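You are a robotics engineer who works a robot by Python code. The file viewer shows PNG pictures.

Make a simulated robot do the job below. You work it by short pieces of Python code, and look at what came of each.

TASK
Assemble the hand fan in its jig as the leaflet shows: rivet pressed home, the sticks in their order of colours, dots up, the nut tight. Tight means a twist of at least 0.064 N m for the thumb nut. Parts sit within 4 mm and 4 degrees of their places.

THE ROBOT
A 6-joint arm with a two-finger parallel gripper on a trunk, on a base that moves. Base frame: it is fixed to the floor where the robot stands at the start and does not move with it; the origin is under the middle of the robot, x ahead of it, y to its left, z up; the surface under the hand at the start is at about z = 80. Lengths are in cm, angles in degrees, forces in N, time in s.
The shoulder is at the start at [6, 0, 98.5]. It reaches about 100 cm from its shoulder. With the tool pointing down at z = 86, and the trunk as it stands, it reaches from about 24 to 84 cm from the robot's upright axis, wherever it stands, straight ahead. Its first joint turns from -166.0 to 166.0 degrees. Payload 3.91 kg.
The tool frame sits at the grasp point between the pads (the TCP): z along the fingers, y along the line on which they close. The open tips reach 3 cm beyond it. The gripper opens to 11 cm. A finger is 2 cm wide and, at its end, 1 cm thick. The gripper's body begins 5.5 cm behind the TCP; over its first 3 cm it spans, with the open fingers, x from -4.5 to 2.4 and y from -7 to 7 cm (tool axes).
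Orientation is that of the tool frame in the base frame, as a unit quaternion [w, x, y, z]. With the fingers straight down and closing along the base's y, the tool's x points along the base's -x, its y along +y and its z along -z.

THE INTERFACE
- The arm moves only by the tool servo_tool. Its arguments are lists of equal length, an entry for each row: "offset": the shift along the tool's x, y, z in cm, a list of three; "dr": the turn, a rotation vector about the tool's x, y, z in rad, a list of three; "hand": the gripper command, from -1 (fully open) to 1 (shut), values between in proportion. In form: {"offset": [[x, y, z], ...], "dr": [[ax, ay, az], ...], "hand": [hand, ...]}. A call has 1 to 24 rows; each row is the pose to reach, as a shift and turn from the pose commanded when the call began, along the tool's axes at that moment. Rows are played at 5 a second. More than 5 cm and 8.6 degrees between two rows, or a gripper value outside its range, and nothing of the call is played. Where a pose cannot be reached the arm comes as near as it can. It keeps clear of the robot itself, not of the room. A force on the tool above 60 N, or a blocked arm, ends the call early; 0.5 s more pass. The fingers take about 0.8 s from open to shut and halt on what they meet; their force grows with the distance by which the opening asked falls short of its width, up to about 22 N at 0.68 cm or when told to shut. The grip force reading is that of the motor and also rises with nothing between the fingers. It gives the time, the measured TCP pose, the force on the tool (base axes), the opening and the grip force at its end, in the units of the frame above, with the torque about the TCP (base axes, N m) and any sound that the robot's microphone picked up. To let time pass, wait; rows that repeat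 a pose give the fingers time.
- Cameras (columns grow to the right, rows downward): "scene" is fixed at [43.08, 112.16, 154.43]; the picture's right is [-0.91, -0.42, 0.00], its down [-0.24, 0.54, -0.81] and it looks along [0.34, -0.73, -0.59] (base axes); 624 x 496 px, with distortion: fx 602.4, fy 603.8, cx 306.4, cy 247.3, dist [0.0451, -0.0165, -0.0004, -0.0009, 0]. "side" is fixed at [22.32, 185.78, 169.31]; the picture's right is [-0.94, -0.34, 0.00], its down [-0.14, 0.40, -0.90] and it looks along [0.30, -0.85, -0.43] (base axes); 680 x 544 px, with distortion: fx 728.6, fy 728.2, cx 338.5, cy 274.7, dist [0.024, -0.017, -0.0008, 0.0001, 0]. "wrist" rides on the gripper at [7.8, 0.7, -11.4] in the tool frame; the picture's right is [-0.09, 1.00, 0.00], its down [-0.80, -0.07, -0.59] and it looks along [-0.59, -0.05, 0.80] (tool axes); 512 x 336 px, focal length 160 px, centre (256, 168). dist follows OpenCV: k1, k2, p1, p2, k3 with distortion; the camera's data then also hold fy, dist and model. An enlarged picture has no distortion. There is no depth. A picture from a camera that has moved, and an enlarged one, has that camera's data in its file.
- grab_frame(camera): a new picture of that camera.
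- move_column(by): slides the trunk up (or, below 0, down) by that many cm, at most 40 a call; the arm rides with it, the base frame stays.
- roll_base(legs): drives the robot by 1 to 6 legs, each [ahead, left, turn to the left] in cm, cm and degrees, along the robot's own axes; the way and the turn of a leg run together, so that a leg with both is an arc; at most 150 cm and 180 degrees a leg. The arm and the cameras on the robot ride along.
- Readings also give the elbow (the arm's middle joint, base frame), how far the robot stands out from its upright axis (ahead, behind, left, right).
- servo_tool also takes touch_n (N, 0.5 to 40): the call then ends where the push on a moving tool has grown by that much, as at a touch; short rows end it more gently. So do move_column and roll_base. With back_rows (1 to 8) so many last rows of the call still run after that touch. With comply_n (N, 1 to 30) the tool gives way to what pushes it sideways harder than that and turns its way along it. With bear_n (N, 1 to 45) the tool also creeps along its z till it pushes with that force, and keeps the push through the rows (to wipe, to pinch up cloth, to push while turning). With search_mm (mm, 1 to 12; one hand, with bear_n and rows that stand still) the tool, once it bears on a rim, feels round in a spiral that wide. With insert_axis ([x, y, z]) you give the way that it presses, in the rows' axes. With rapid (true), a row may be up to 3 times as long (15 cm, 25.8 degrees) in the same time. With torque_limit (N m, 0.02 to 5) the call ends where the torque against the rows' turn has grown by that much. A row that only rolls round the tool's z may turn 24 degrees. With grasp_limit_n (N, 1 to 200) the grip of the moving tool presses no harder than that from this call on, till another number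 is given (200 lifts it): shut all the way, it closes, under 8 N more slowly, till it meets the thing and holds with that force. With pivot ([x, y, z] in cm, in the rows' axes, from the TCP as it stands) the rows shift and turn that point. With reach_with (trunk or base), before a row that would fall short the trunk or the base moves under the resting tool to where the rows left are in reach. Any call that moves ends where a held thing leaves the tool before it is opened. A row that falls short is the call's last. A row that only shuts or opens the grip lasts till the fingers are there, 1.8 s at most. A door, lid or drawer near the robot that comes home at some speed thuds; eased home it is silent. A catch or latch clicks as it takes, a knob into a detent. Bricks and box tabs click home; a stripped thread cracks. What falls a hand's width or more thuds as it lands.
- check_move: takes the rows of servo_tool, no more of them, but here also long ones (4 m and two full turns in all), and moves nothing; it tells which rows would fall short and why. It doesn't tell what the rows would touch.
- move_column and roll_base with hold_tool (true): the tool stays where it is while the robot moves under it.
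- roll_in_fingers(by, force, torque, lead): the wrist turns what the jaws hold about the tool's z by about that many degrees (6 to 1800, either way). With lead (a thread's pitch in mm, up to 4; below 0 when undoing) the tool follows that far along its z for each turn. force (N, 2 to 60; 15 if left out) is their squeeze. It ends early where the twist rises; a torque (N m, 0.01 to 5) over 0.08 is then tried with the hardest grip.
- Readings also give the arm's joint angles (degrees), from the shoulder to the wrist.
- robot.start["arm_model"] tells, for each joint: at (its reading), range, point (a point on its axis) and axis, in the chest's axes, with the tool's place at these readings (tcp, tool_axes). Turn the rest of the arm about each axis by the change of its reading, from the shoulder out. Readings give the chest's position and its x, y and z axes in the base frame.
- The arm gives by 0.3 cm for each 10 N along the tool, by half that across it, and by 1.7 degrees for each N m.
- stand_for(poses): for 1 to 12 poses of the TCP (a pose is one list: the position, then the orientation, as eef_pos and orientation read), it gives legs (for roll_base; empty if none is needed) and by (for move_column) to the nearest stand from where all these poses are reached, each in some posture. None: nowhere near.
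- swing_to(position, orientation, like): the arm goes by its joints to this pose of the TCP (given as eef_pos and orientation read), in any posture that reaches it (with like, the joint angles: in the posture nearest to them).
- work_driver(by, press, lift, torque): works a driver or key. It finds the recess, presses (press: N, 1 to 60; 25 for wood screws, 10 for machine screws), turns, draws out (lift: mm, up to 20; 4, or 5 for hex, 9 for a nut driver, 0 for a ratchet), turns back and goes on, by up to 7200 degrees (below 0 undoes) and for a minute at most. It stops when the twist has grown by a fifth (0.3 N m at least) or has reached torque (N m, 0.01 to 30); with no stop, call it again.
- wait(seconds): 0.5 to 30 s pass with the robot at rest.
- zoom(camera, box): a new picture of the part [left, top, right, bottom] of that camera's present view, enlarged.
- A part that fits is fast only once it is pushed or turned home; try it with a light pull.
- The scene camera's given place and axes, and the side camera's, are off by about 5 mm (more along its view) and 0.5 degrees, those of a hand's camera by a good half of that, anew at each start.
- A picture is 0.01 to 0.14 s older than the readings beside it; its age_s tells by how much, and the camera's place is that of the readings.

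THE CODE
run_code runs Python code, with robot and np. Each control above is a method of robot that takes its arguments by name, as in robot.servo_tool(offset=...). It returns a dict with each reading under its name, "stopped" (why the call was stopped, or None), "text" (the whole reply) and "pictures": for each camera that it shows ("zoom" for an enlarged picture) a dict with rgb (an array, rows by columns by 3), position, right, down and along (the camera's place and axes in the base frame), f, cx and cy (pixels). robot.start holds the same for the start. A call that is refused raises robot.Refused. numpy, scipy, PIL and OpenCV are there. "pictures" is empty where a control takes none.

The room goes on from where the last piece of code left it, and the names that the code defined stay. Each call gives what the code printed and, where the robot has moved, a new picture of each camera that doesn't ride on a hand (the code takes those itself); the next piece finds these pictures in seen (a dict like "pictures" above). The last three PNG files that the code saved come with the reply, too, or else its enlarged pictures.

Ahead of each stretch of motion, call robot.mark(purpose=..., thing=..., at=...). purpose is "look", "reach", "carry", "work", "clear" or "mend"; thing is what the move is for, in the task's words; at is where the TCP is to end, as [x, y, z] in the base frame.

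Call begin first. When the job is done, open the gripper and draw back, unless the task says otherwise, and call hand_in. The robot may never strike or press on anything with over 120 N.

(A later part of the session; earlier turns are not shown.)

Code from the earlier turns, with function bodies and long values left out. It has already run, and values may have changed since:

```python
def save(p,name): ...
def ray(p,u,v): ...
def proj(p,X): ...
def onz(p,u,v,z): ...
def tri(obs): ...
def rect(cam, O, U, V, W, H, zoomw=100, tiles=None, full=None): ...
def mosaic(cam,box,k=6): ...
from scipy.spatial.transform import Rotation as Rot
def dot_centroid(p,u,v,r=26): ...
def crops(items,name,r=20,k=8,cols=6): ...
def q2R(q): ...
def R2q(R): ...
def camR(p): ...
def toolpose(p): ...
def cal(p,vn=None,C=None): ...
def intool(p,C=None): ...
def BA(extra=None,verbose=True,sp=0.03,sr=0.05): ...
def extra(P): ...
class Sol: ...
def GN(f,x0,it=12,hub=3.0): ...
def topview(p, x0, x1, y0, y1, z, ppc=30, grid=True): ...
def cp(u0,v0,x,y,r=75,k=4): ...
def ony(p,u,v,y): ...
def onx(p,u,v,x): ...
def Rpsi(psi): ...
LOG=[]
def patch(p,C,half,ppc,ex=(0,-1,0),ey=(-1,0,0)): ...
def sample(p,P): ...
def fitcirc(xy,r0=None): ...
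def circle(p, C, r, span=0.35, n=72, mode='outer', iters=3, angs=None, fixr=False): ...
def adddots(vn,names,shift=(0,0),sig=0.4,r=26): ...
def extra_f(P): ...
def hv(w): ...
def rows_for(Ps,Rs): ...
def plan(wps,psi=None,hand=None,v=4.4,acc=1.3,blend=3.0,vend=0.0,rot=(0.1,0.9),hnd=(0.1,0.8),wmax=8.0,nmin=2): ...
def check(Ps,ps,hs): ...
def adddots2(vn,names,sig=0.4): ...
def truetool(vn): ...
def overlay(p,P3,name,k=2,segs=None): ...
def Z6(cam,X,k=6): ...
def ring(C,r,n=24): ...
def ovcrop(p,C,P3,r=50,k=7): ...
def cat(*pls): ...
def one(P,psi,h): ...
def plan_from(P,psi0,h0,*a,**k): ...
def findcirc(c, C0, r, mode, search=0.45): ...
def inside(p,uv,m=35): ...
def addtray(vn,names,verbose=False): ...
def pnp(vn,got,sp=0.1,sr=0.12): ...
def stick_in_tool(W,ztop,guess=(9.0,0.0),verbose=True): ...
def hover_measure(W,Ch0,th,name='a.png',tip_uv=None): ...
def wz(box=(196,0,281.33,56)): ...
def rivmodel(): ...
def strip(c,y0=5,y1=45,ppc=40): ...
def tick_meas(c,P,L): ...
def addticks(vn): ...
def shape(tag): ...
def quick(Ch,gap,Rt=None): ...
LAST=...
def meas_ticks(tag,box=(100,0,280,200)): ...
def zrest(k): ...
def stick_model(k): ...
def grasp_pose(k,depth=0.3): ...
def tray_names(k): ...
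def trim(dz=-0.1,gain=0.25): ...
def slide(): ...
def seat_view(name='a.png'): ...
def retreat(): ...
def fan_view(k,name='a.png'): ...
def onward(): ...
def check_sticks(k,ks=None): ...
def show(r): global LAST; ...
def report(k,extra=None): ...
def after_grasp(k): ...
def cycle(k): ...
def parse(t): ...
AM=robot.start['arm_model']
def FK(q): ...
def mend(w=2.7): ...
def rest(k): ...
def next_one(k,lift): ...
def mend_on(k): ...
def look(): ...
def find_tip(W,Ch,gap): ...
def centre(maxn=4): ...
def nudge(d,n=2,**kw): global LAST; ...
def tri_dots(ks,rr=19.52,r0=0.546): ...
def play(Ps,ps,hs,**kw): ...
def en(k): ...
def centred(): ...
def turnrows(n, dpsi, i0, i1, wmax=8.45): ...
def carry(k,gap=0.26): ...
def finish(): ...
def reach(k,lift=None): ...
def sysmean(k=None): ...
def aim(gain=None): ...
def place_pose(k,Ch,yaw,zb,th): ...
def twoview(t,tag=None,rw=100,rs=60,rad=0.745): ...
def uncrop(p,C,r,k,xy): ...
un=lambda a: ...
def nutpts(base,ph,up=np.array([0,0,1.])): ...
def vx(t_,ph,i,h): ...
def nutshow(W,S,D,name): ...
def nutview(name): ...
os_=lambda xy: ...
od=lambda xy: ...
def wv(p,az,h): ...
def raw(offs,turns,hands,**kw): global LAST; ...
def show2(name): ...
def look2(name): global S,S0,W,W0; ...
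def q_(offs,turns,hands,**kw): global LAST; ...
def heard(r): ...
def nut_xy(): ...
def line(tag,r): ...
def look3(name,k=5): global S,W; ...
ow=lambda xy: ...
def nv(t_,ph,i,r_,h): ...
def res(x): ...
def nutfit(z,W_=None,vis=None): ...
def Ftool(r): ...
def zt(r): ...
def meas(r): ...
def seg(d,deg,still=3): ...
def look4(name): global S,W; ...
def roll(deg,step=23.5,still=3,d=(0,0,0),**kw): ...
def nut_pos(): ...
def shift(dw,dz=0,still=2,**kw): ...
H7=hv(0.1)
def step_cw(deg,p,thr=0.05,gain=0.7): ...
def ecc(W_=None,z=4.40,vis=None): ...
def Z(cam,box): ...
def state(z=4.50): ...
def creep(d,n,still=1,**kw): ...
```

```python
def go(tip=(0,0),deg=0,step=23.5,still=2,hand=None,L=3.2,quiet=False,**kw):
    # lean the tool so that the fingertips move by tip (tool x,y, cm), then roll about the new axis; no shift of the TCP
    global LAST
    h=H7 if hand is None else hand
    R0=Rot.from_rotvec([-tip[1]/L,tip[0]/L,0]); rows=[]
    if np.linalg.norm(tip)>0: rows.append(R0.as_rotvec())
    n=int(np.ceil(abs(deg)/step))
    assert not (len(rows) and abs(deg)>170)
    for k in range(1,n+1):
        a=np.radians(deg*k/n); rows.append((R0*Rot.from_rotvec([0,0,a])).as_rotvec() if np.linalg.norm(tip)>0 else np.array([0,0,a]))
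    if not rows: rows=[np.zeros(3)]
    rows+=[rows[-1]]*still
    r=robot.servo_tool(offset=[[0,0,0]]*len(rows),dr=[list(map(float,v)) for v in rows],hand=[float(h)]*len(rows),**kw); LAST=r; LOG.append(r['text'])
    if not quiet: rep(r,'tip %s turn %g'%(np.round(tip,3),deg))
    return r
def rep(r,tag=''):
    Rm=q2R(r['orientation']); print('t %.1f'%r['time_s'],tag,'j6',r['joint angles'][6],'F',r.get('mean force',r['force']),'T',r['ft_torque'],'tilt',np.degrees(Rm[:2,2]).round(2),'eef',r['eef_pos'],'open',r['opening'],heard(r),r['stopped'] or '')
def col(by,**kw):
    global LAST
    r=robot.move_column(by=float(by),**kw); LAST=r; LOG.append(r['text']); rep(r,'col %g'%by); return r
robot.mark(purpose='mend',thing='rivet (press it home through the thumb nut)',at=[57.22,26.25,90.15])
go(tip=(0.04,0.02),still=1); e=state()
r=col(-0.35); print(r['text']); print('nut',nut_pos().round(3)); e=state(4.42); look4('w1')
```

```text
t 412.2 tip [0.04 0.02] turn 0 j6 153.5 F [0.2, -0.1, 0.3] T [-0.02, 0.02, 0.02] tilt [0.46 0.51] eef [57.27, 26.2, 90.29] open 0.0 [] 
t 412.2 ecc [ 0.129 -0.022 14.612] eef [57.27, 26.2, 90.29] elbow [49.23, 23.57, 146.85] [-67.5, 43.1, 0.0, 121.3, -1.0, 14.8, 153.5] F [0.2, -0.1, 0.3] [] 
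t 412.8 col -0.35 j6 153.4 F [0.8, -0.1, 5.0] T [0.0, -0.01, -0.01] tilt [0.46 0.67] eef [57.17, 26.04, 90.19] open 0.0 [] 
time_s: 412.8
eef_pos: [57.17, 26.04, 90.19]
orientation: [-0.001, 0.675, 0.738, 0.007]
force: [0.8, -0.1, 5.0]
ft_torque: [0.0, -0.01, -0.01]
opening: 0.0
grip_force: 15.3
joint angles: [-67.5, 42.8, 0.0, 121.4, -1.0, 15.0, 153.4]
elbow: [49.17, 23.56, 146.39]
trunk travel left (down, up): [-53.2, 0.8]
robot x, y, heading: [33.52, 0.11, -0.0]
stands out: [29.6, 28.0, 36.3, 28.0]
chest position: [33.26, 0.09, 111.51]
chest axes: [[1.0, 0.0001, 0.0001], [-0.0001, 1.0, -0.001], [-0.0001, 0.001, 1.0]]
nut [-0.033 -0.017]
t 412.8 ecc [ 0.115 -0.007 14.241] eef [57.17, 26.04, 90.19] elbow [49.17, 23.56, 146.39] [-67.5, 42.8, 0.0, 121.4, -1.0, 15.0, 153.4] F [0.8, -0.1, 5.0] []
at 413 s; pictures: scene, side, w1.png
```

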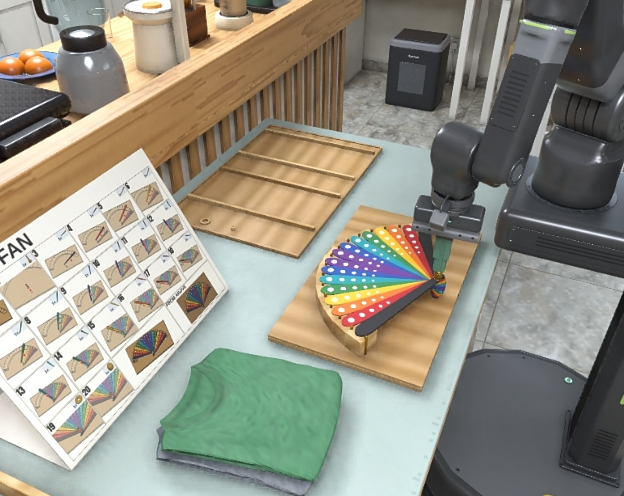

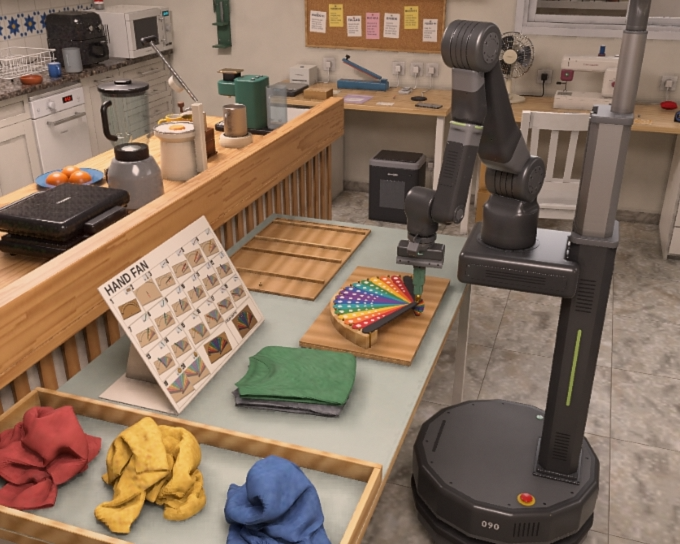

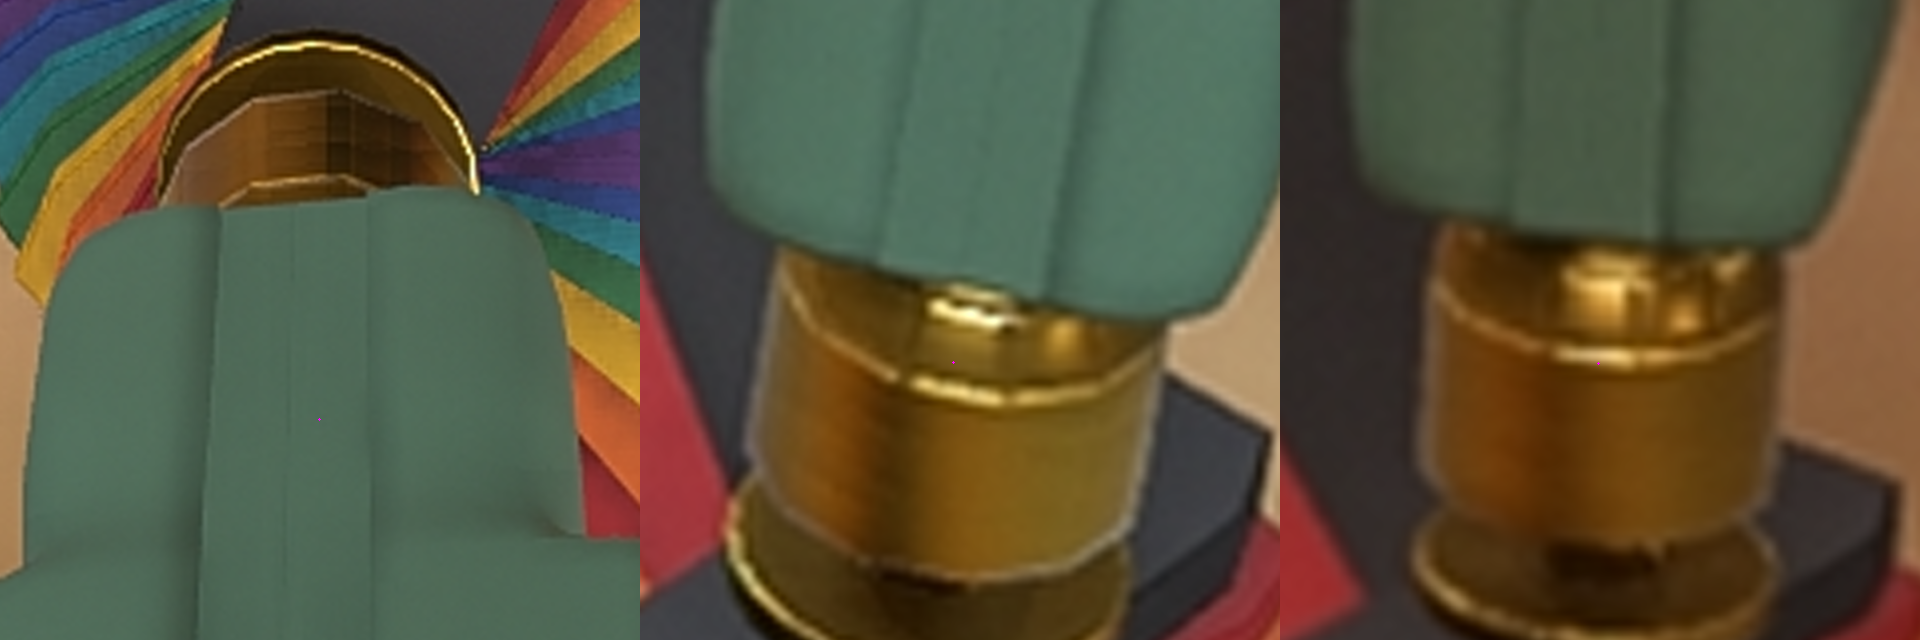

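```python
NP=[]
def obs_(z=4.42,tag=''):
    p=nut_pos(); e=ecc(z=z); Rm=q2R(LAST['orientation']); NP.append(dict(p=p,e=e,R=Rm,r=LAST,z=z)); print('    nut',p.round(3),'ecc',e[:3].round(3),tag); return p,e
obs_()
go(deg=-45); obs_(); look4('w1')
```

```text
nut [-0.036 -0.017] ecc [ 0.115 -0.008 14.242] 
t 413.7 tip [0 0] turn -45 j6 107.5 F [-0.38, -0.17, 4.4] T [-0.01, 0.0, 0.03] tilt [0.53 0.79] eef [57.25, 26.25, 90.05] open 0.0 [] 
    nut [ 0.043 -0.054] ecc [ 0.001  0.033 16.841]
at 414 s; pictures: scene, side, w1.png
```

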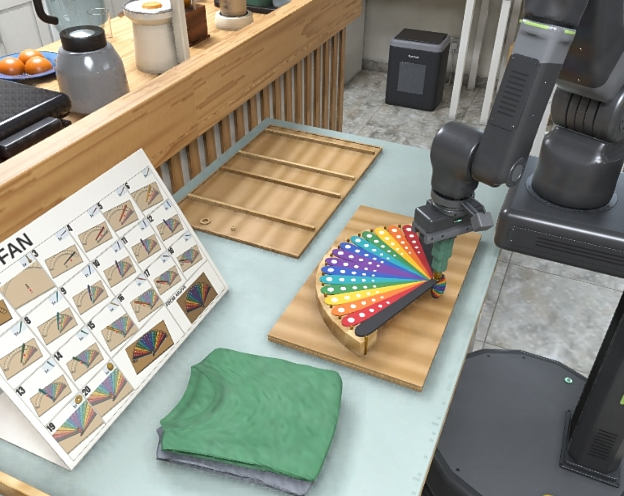

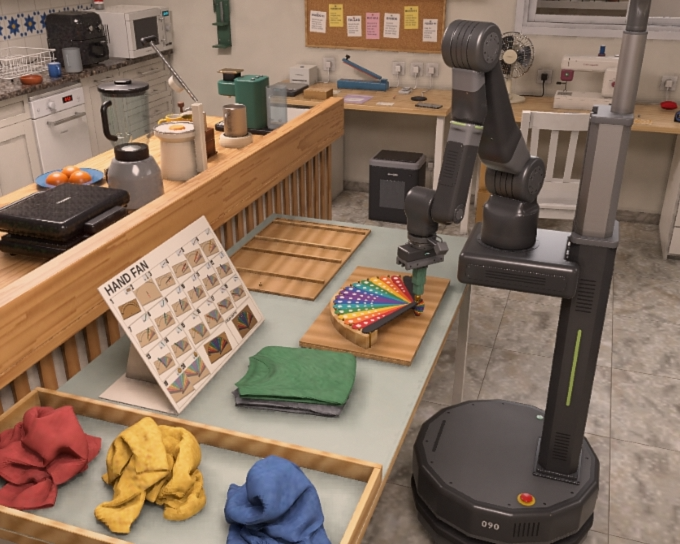

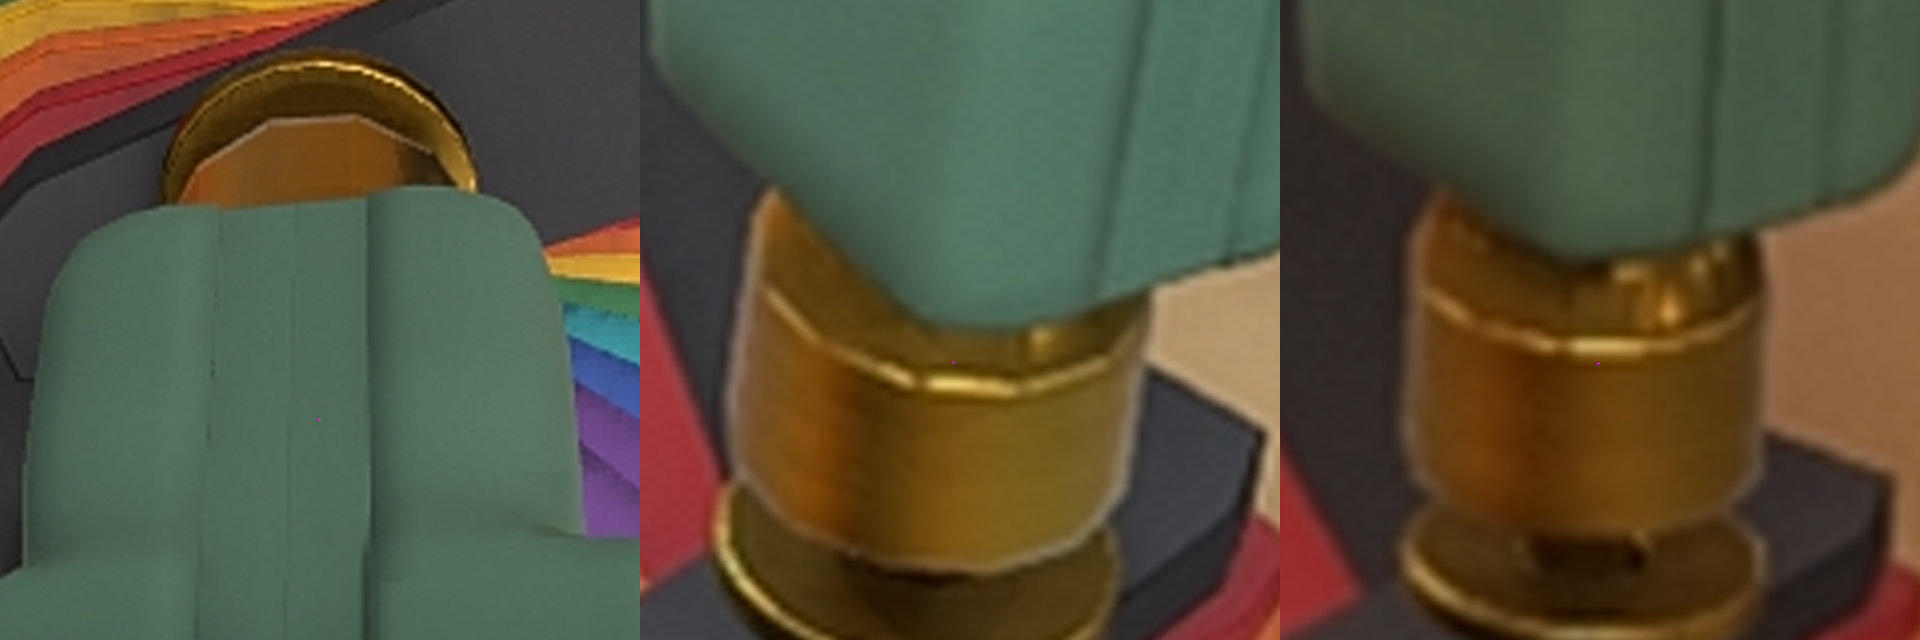

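View /workdir/runs/start0/t1.png

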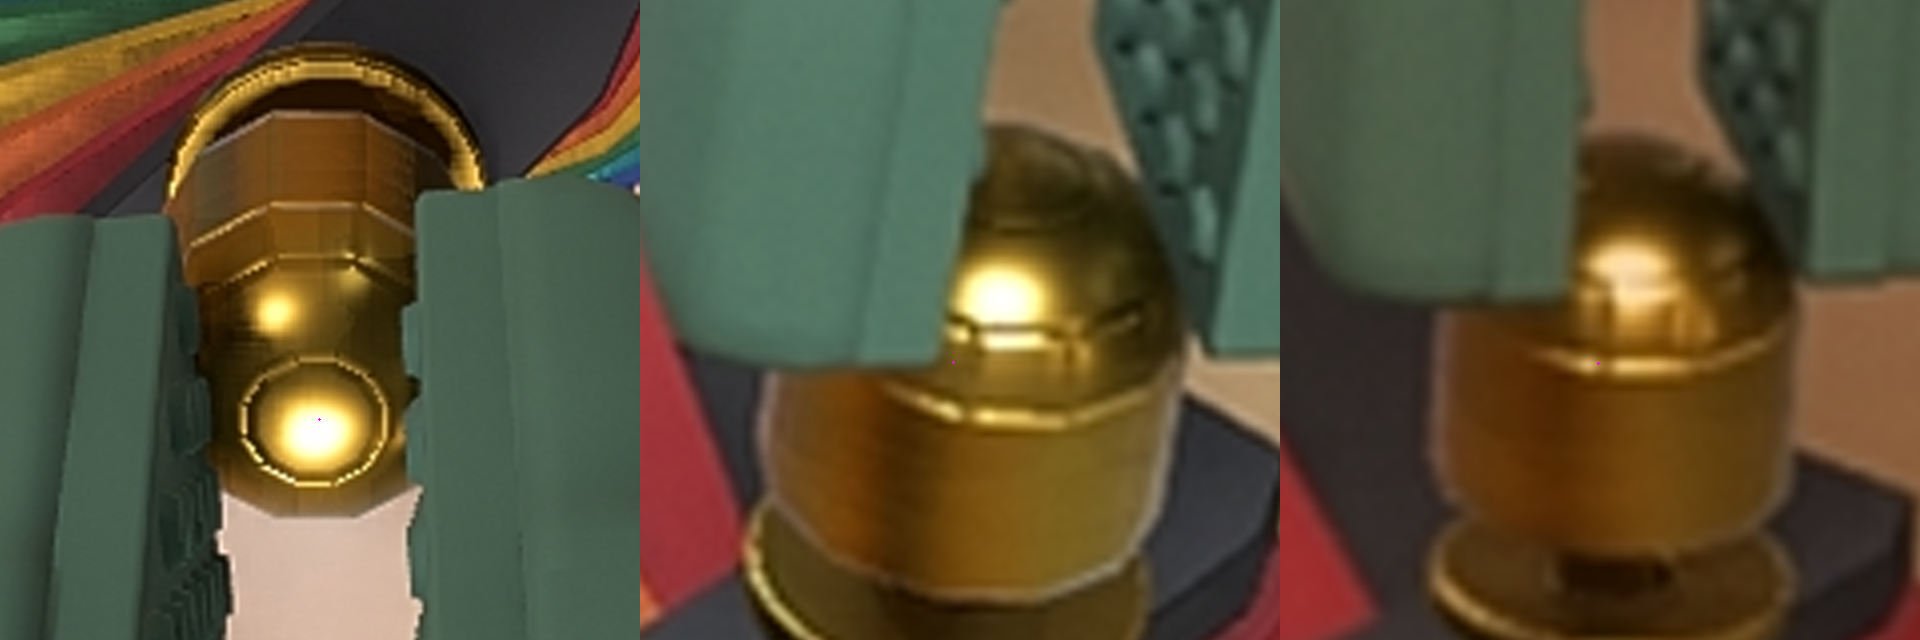

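View /workdir/runs/start0/t2.png

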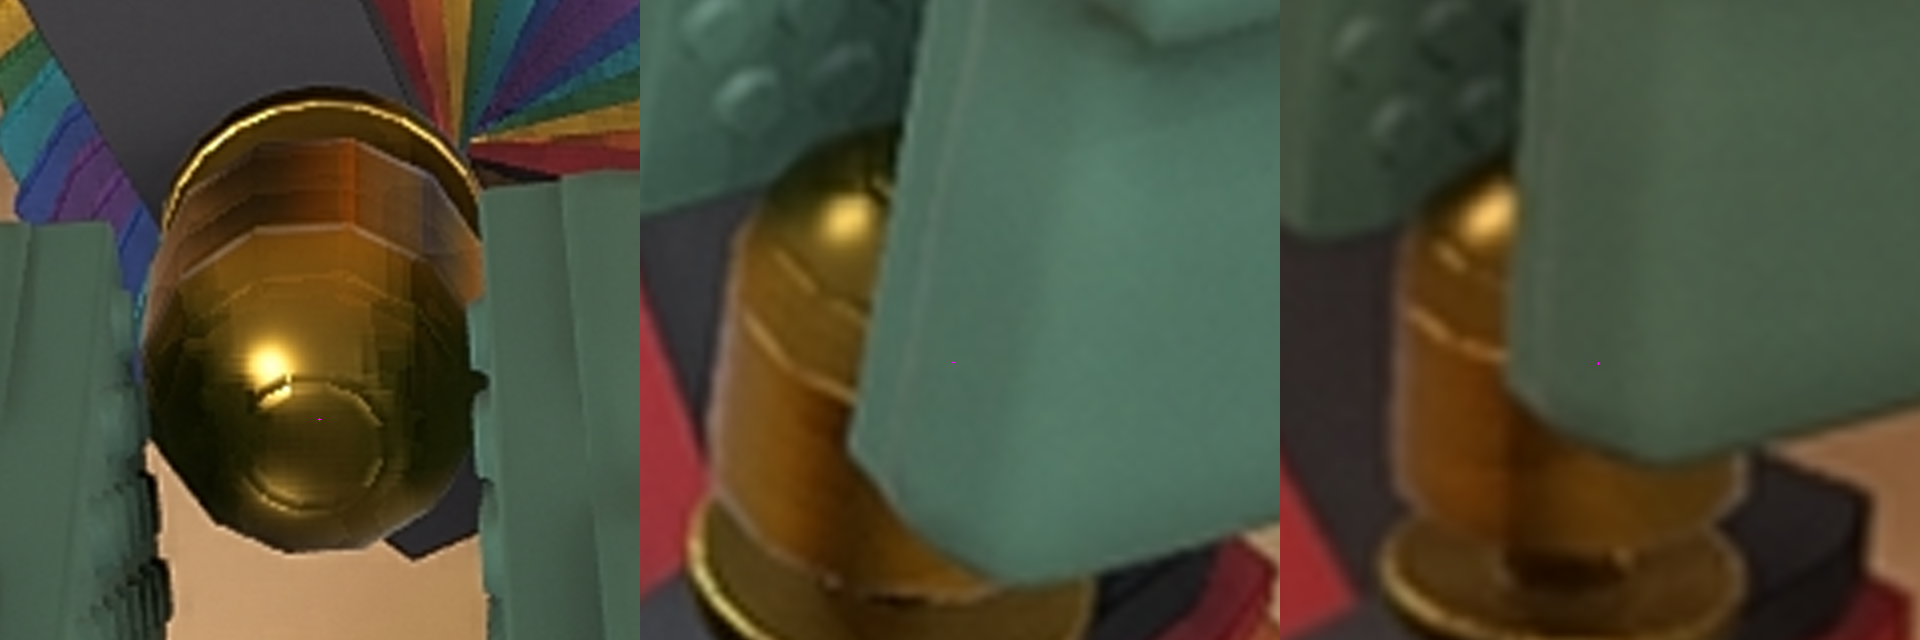

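View /workdir/runs/start0/t3.png

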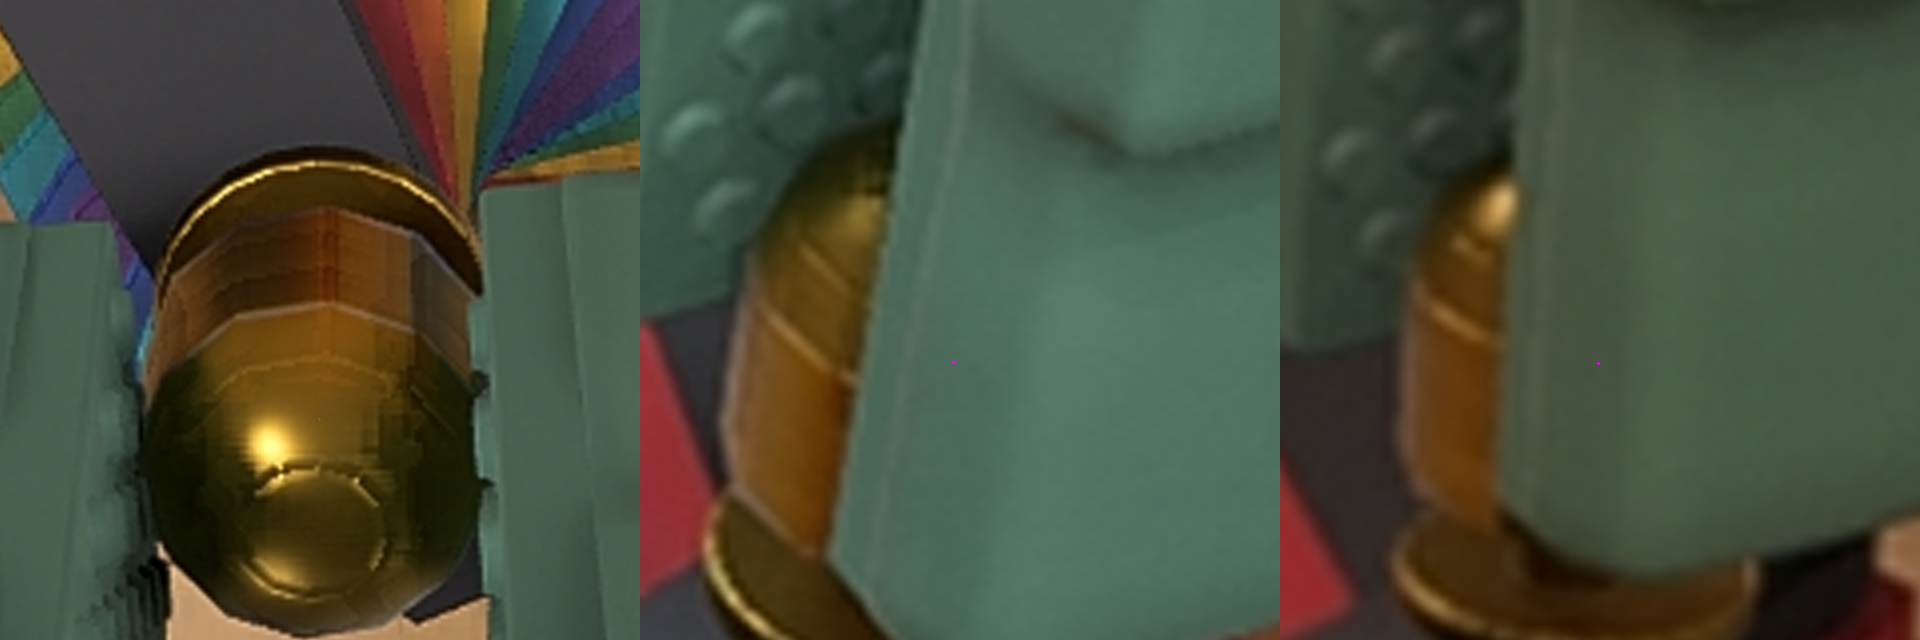

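View /workdir/runs/start0/t4.png

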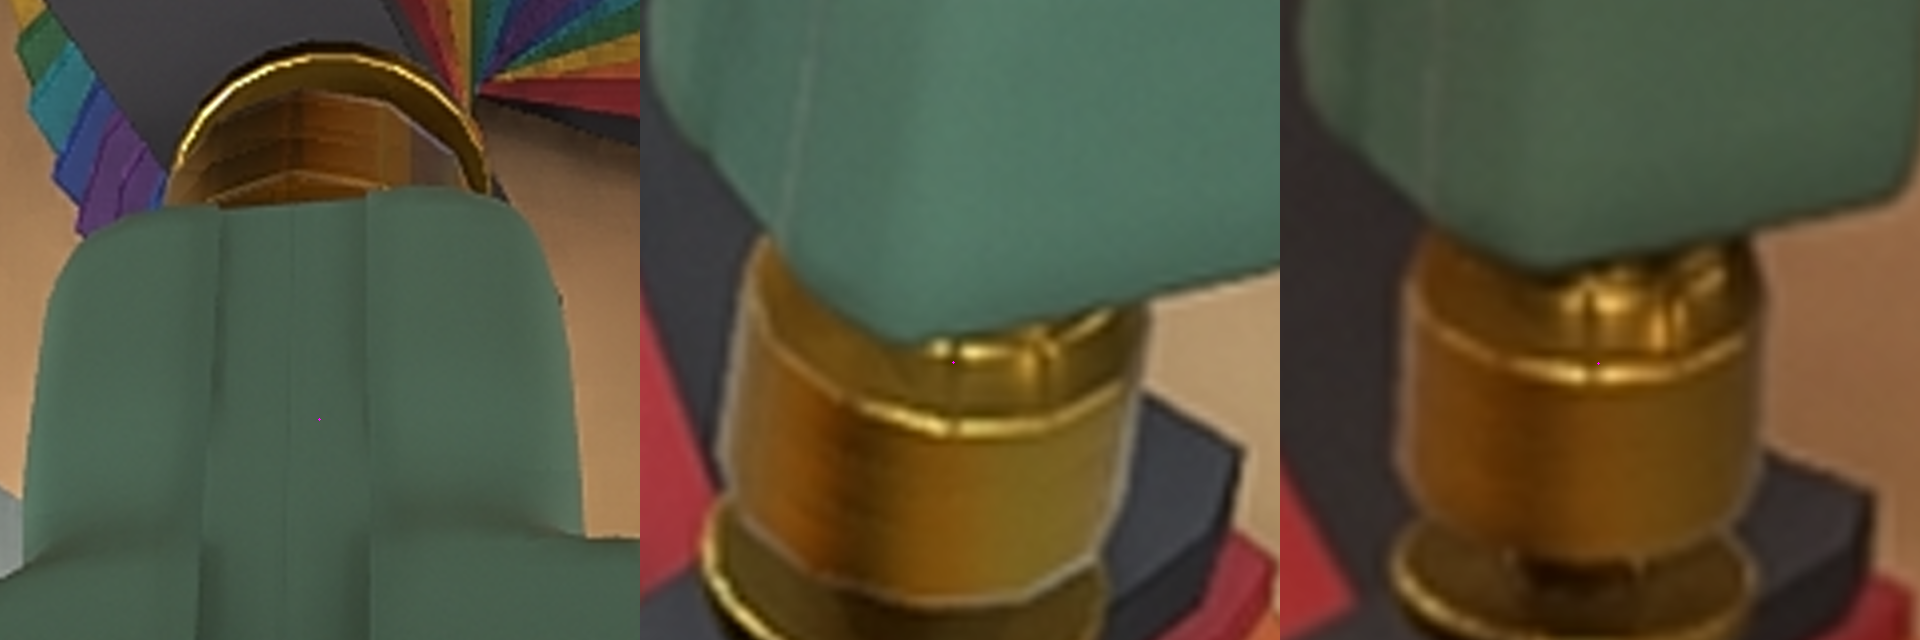

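View /workdir/runs/start0/q1b.png

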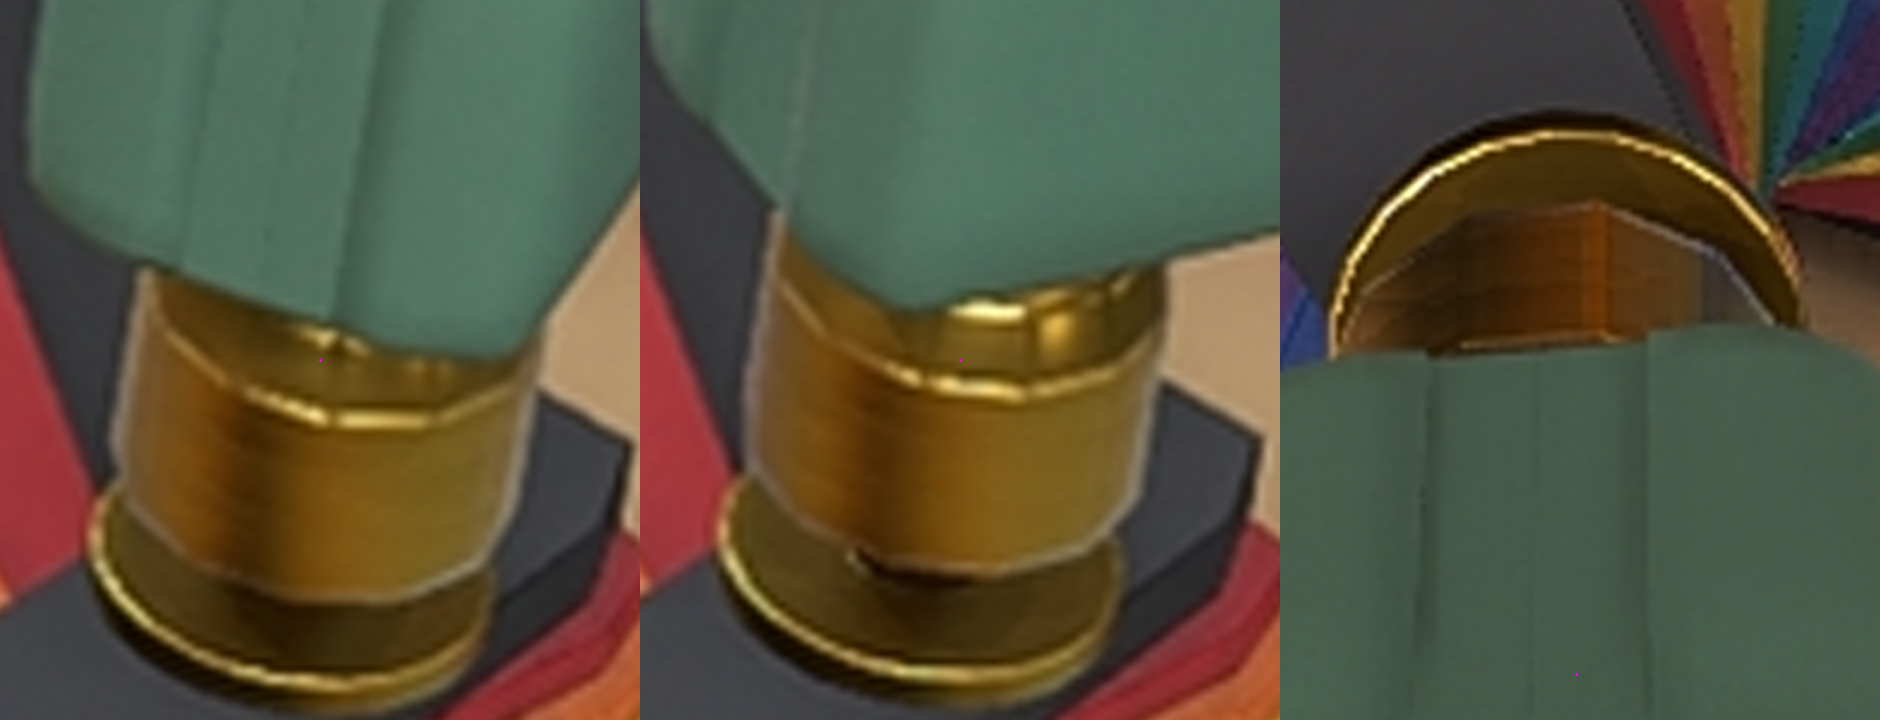

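View /workdir/runs/start0/q2.png

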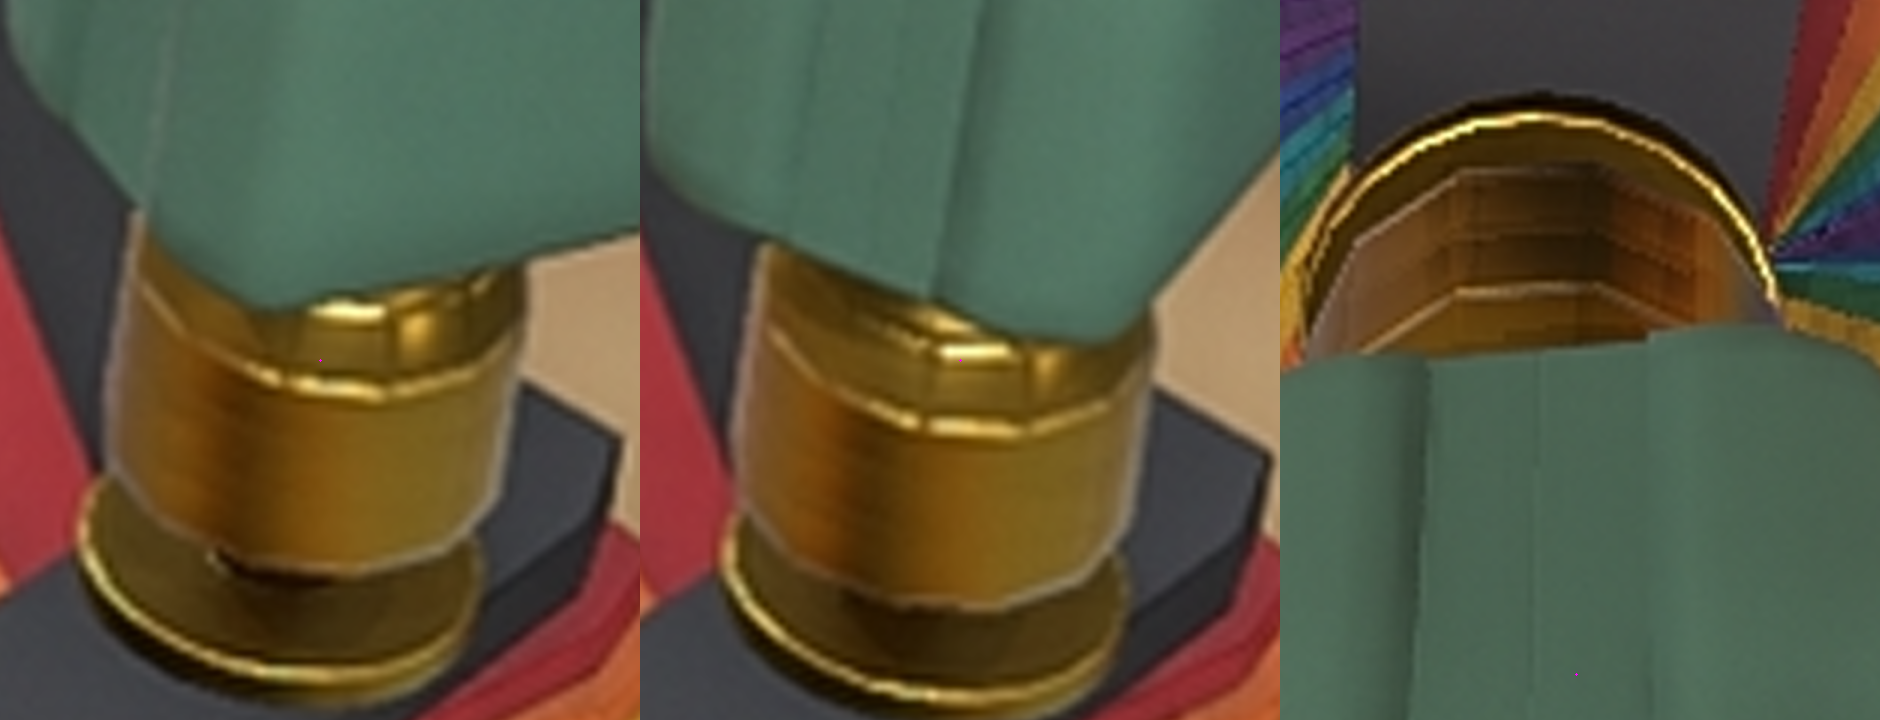

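View /workdir/runs/start0/q3.png

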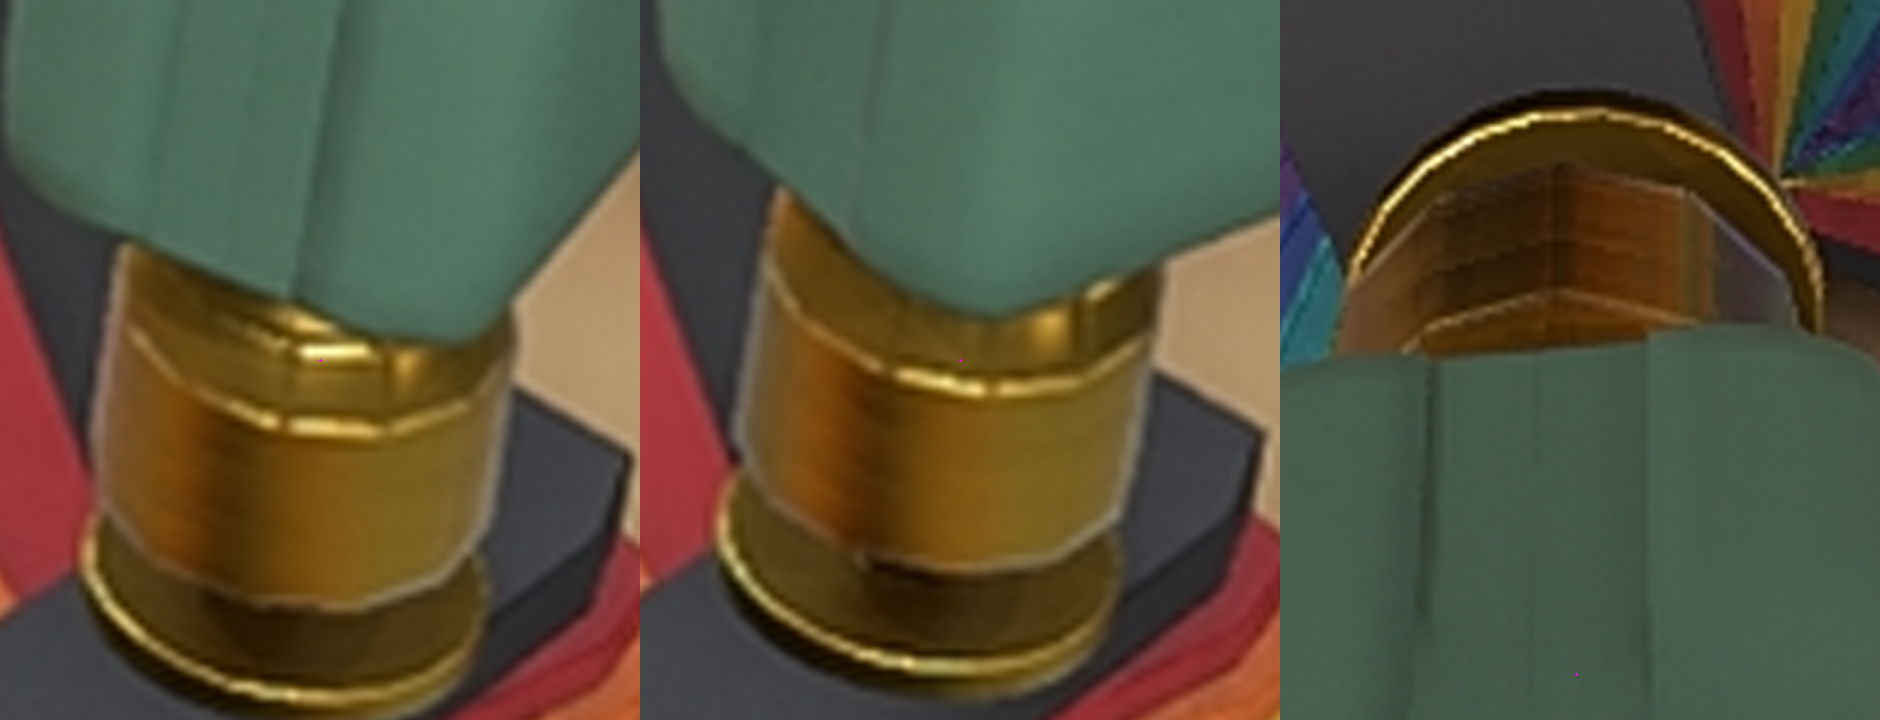

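```python
def go(tip=(0,0),deg=0,step=23.5,still=2,hand=None,L=3.2,d=(0,0,0),world=False,quiet=False,**kw):
    # lean the tool so that the fingertips move by tip (cm), shift by d, then roll about the new axis
    global LAST
    h=H7 if hand is None else hand; d=np.array(d,float); tip=np.array(tip,float)
    if world:
        Rm=q2R(LAST['orientation']); tip=(Rm.T@np.r_[tip,0])[:2]; d=np.r_[(Rm.T@np.r_[d[:2],0])[:2],d[2]]
    R0=Rot.from_rotvec([-tip[1]/L,tip[0]/L,0]); rows=[]; lean=np.linalg.norm(tip)>0
    if lean or np.linalg.norm(d)>0: rows.append(R0.as_rotvec())
    n=int(np.ceil(abs(deg)/step))
    assert not (lean and abs(deg)>170)
    for k in range(1,n+1):
        a=np.radians(deg*k/n); rows.append((R0*Rot.from_rotvec([0,0,a])).as_rotvec() if lean else np.array([0,0,a]))
    if not rows: rows=[np.zeros(3)]
    rows+=[rows[-1]]*still
    r=robot.servo_tool(offset=[list(map(float,d))]*len(rows),dr=[list(map(float,v)) for v in rows],hand=[float(h)]*len(rows),**kw); LAST=r; LOG.append(r['text'])
    if not quiet: rep(r,'tip %s d %s turn %g'%(np.round(tip,3),np.round(d,3),deg))
    return r
go(tip=(-0.028,-0.040),d=(0.02,0.03,0),world=True,still=1); obs_()
col(-0.75); obs_(4.40); look4('w1')
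```

```text
t 414.2 tip [-0.004 -0.049] d [0.004 0.036 0.   ] turn 0 j6 107.7 F [0.3, 1.2, 3.9] T [0.02, -0.01, 0.01] tilt [0.19 0.18] eef [57.19, 26.33, 90.08] open 0.0 [] 
    nut [ 0.038 -0.055] ecc [-0.001  0.046 16.929] 
t 414.8 col -0.75 j6 108.0 F [0.2, 1.0, 23.0] T [0.03, -0.05, 0.01] tilt [0.48 0.32] eef [57.13, 26.28, 90.03] open 0.0 [] 
    nut [-0.012  0.067] ecc [-0.007  0.042 15.726]
at 415 s; pictures: scene, side, w1.png
```

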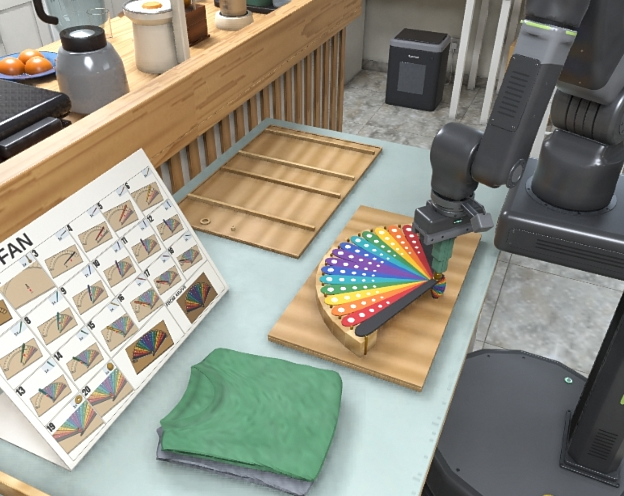

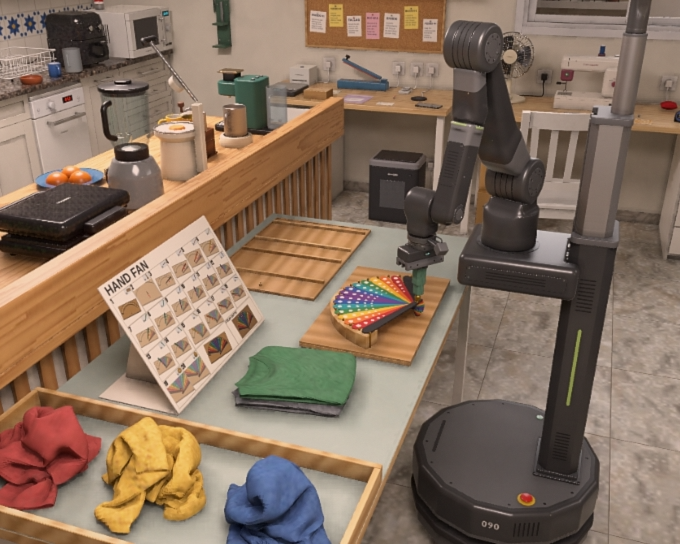

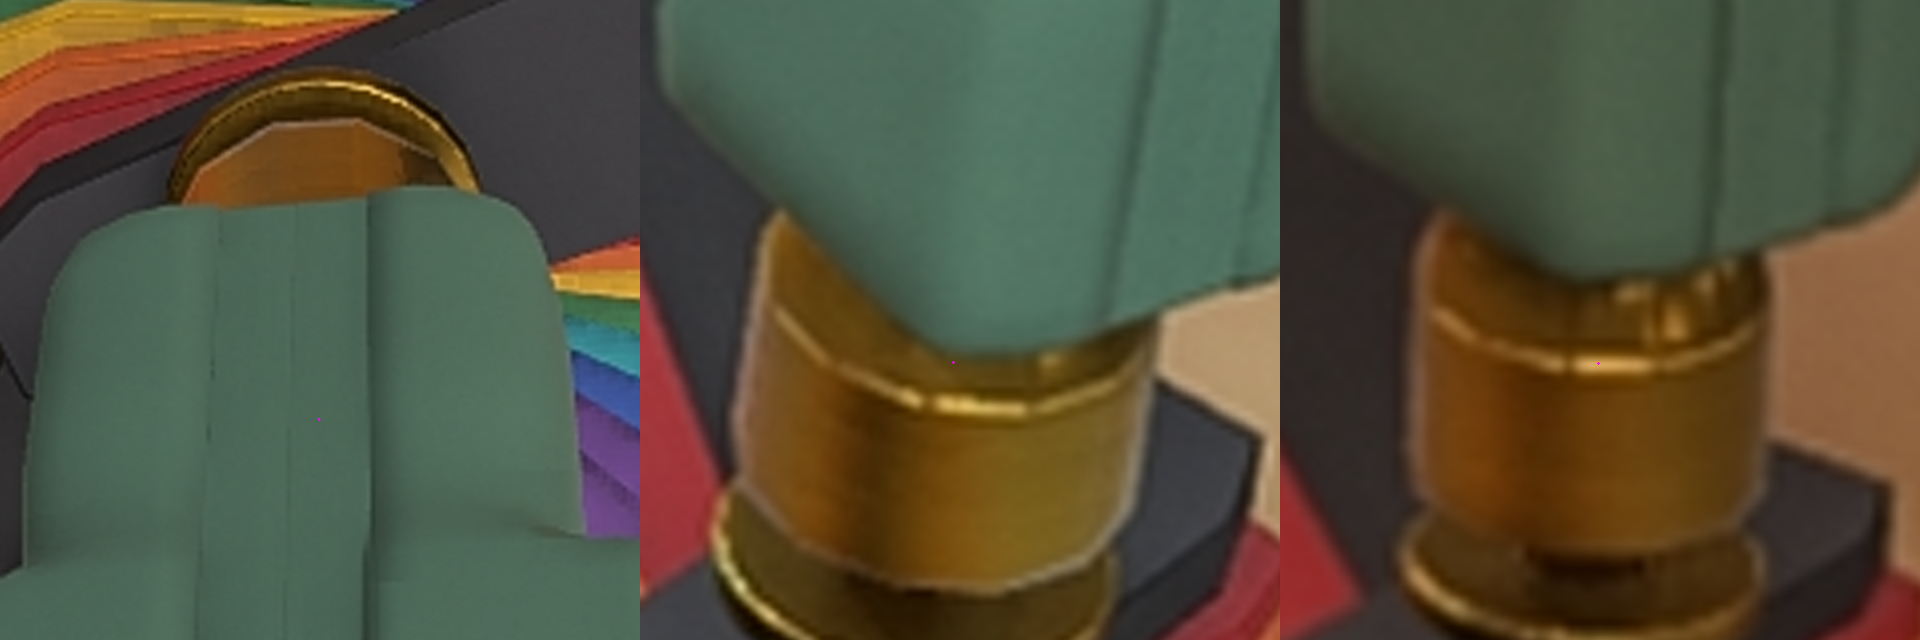

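```python
col(-0.23)
go(deg=-14,d=(0.01,-0.035,0),world=True); obs_(4.40)
go(deg=-14,d=(0.0,-0.02,0),world=True); obs_(4.40); look4('w1')
```

```text
t 415.2 col -0.23 j6 108.1 F [0.4, 0.2, 31.6] T [0.05, -0.1, -0.01] tilt [0.63 0.38] eef [57.15, 26.27, 90.02] open 0.0 [] 
t 416.1 tip [0. 0.] d [-0.03  -0.021  0.   ] turn -14 j6 93.9 F [0.46, 1.12, 35.1] T [0.1, -0.07, 0.03] tilt [0.33 0.4 ] eef [57.18, 26.25, 90.01] open 0.0 [] 
    nut [0.017 0.053] ecc [ 0.005  0.04  14.209] 
t 417.0 tip [0. 0.] d [-0.009 -0.018  0.   ] turn -14 j6 79.0 F [0.04, 1.06, 34.65] T [0.12, -0.01, -0.02] tilt [0.16 0.44] eef [57.21, 26.28, 90.1] open 0.0 [] 
    nut [0.007 0.054] ecc [ 0.005  0.043 17.068]
at 417 s; pictures: scene, side, w1.png
```

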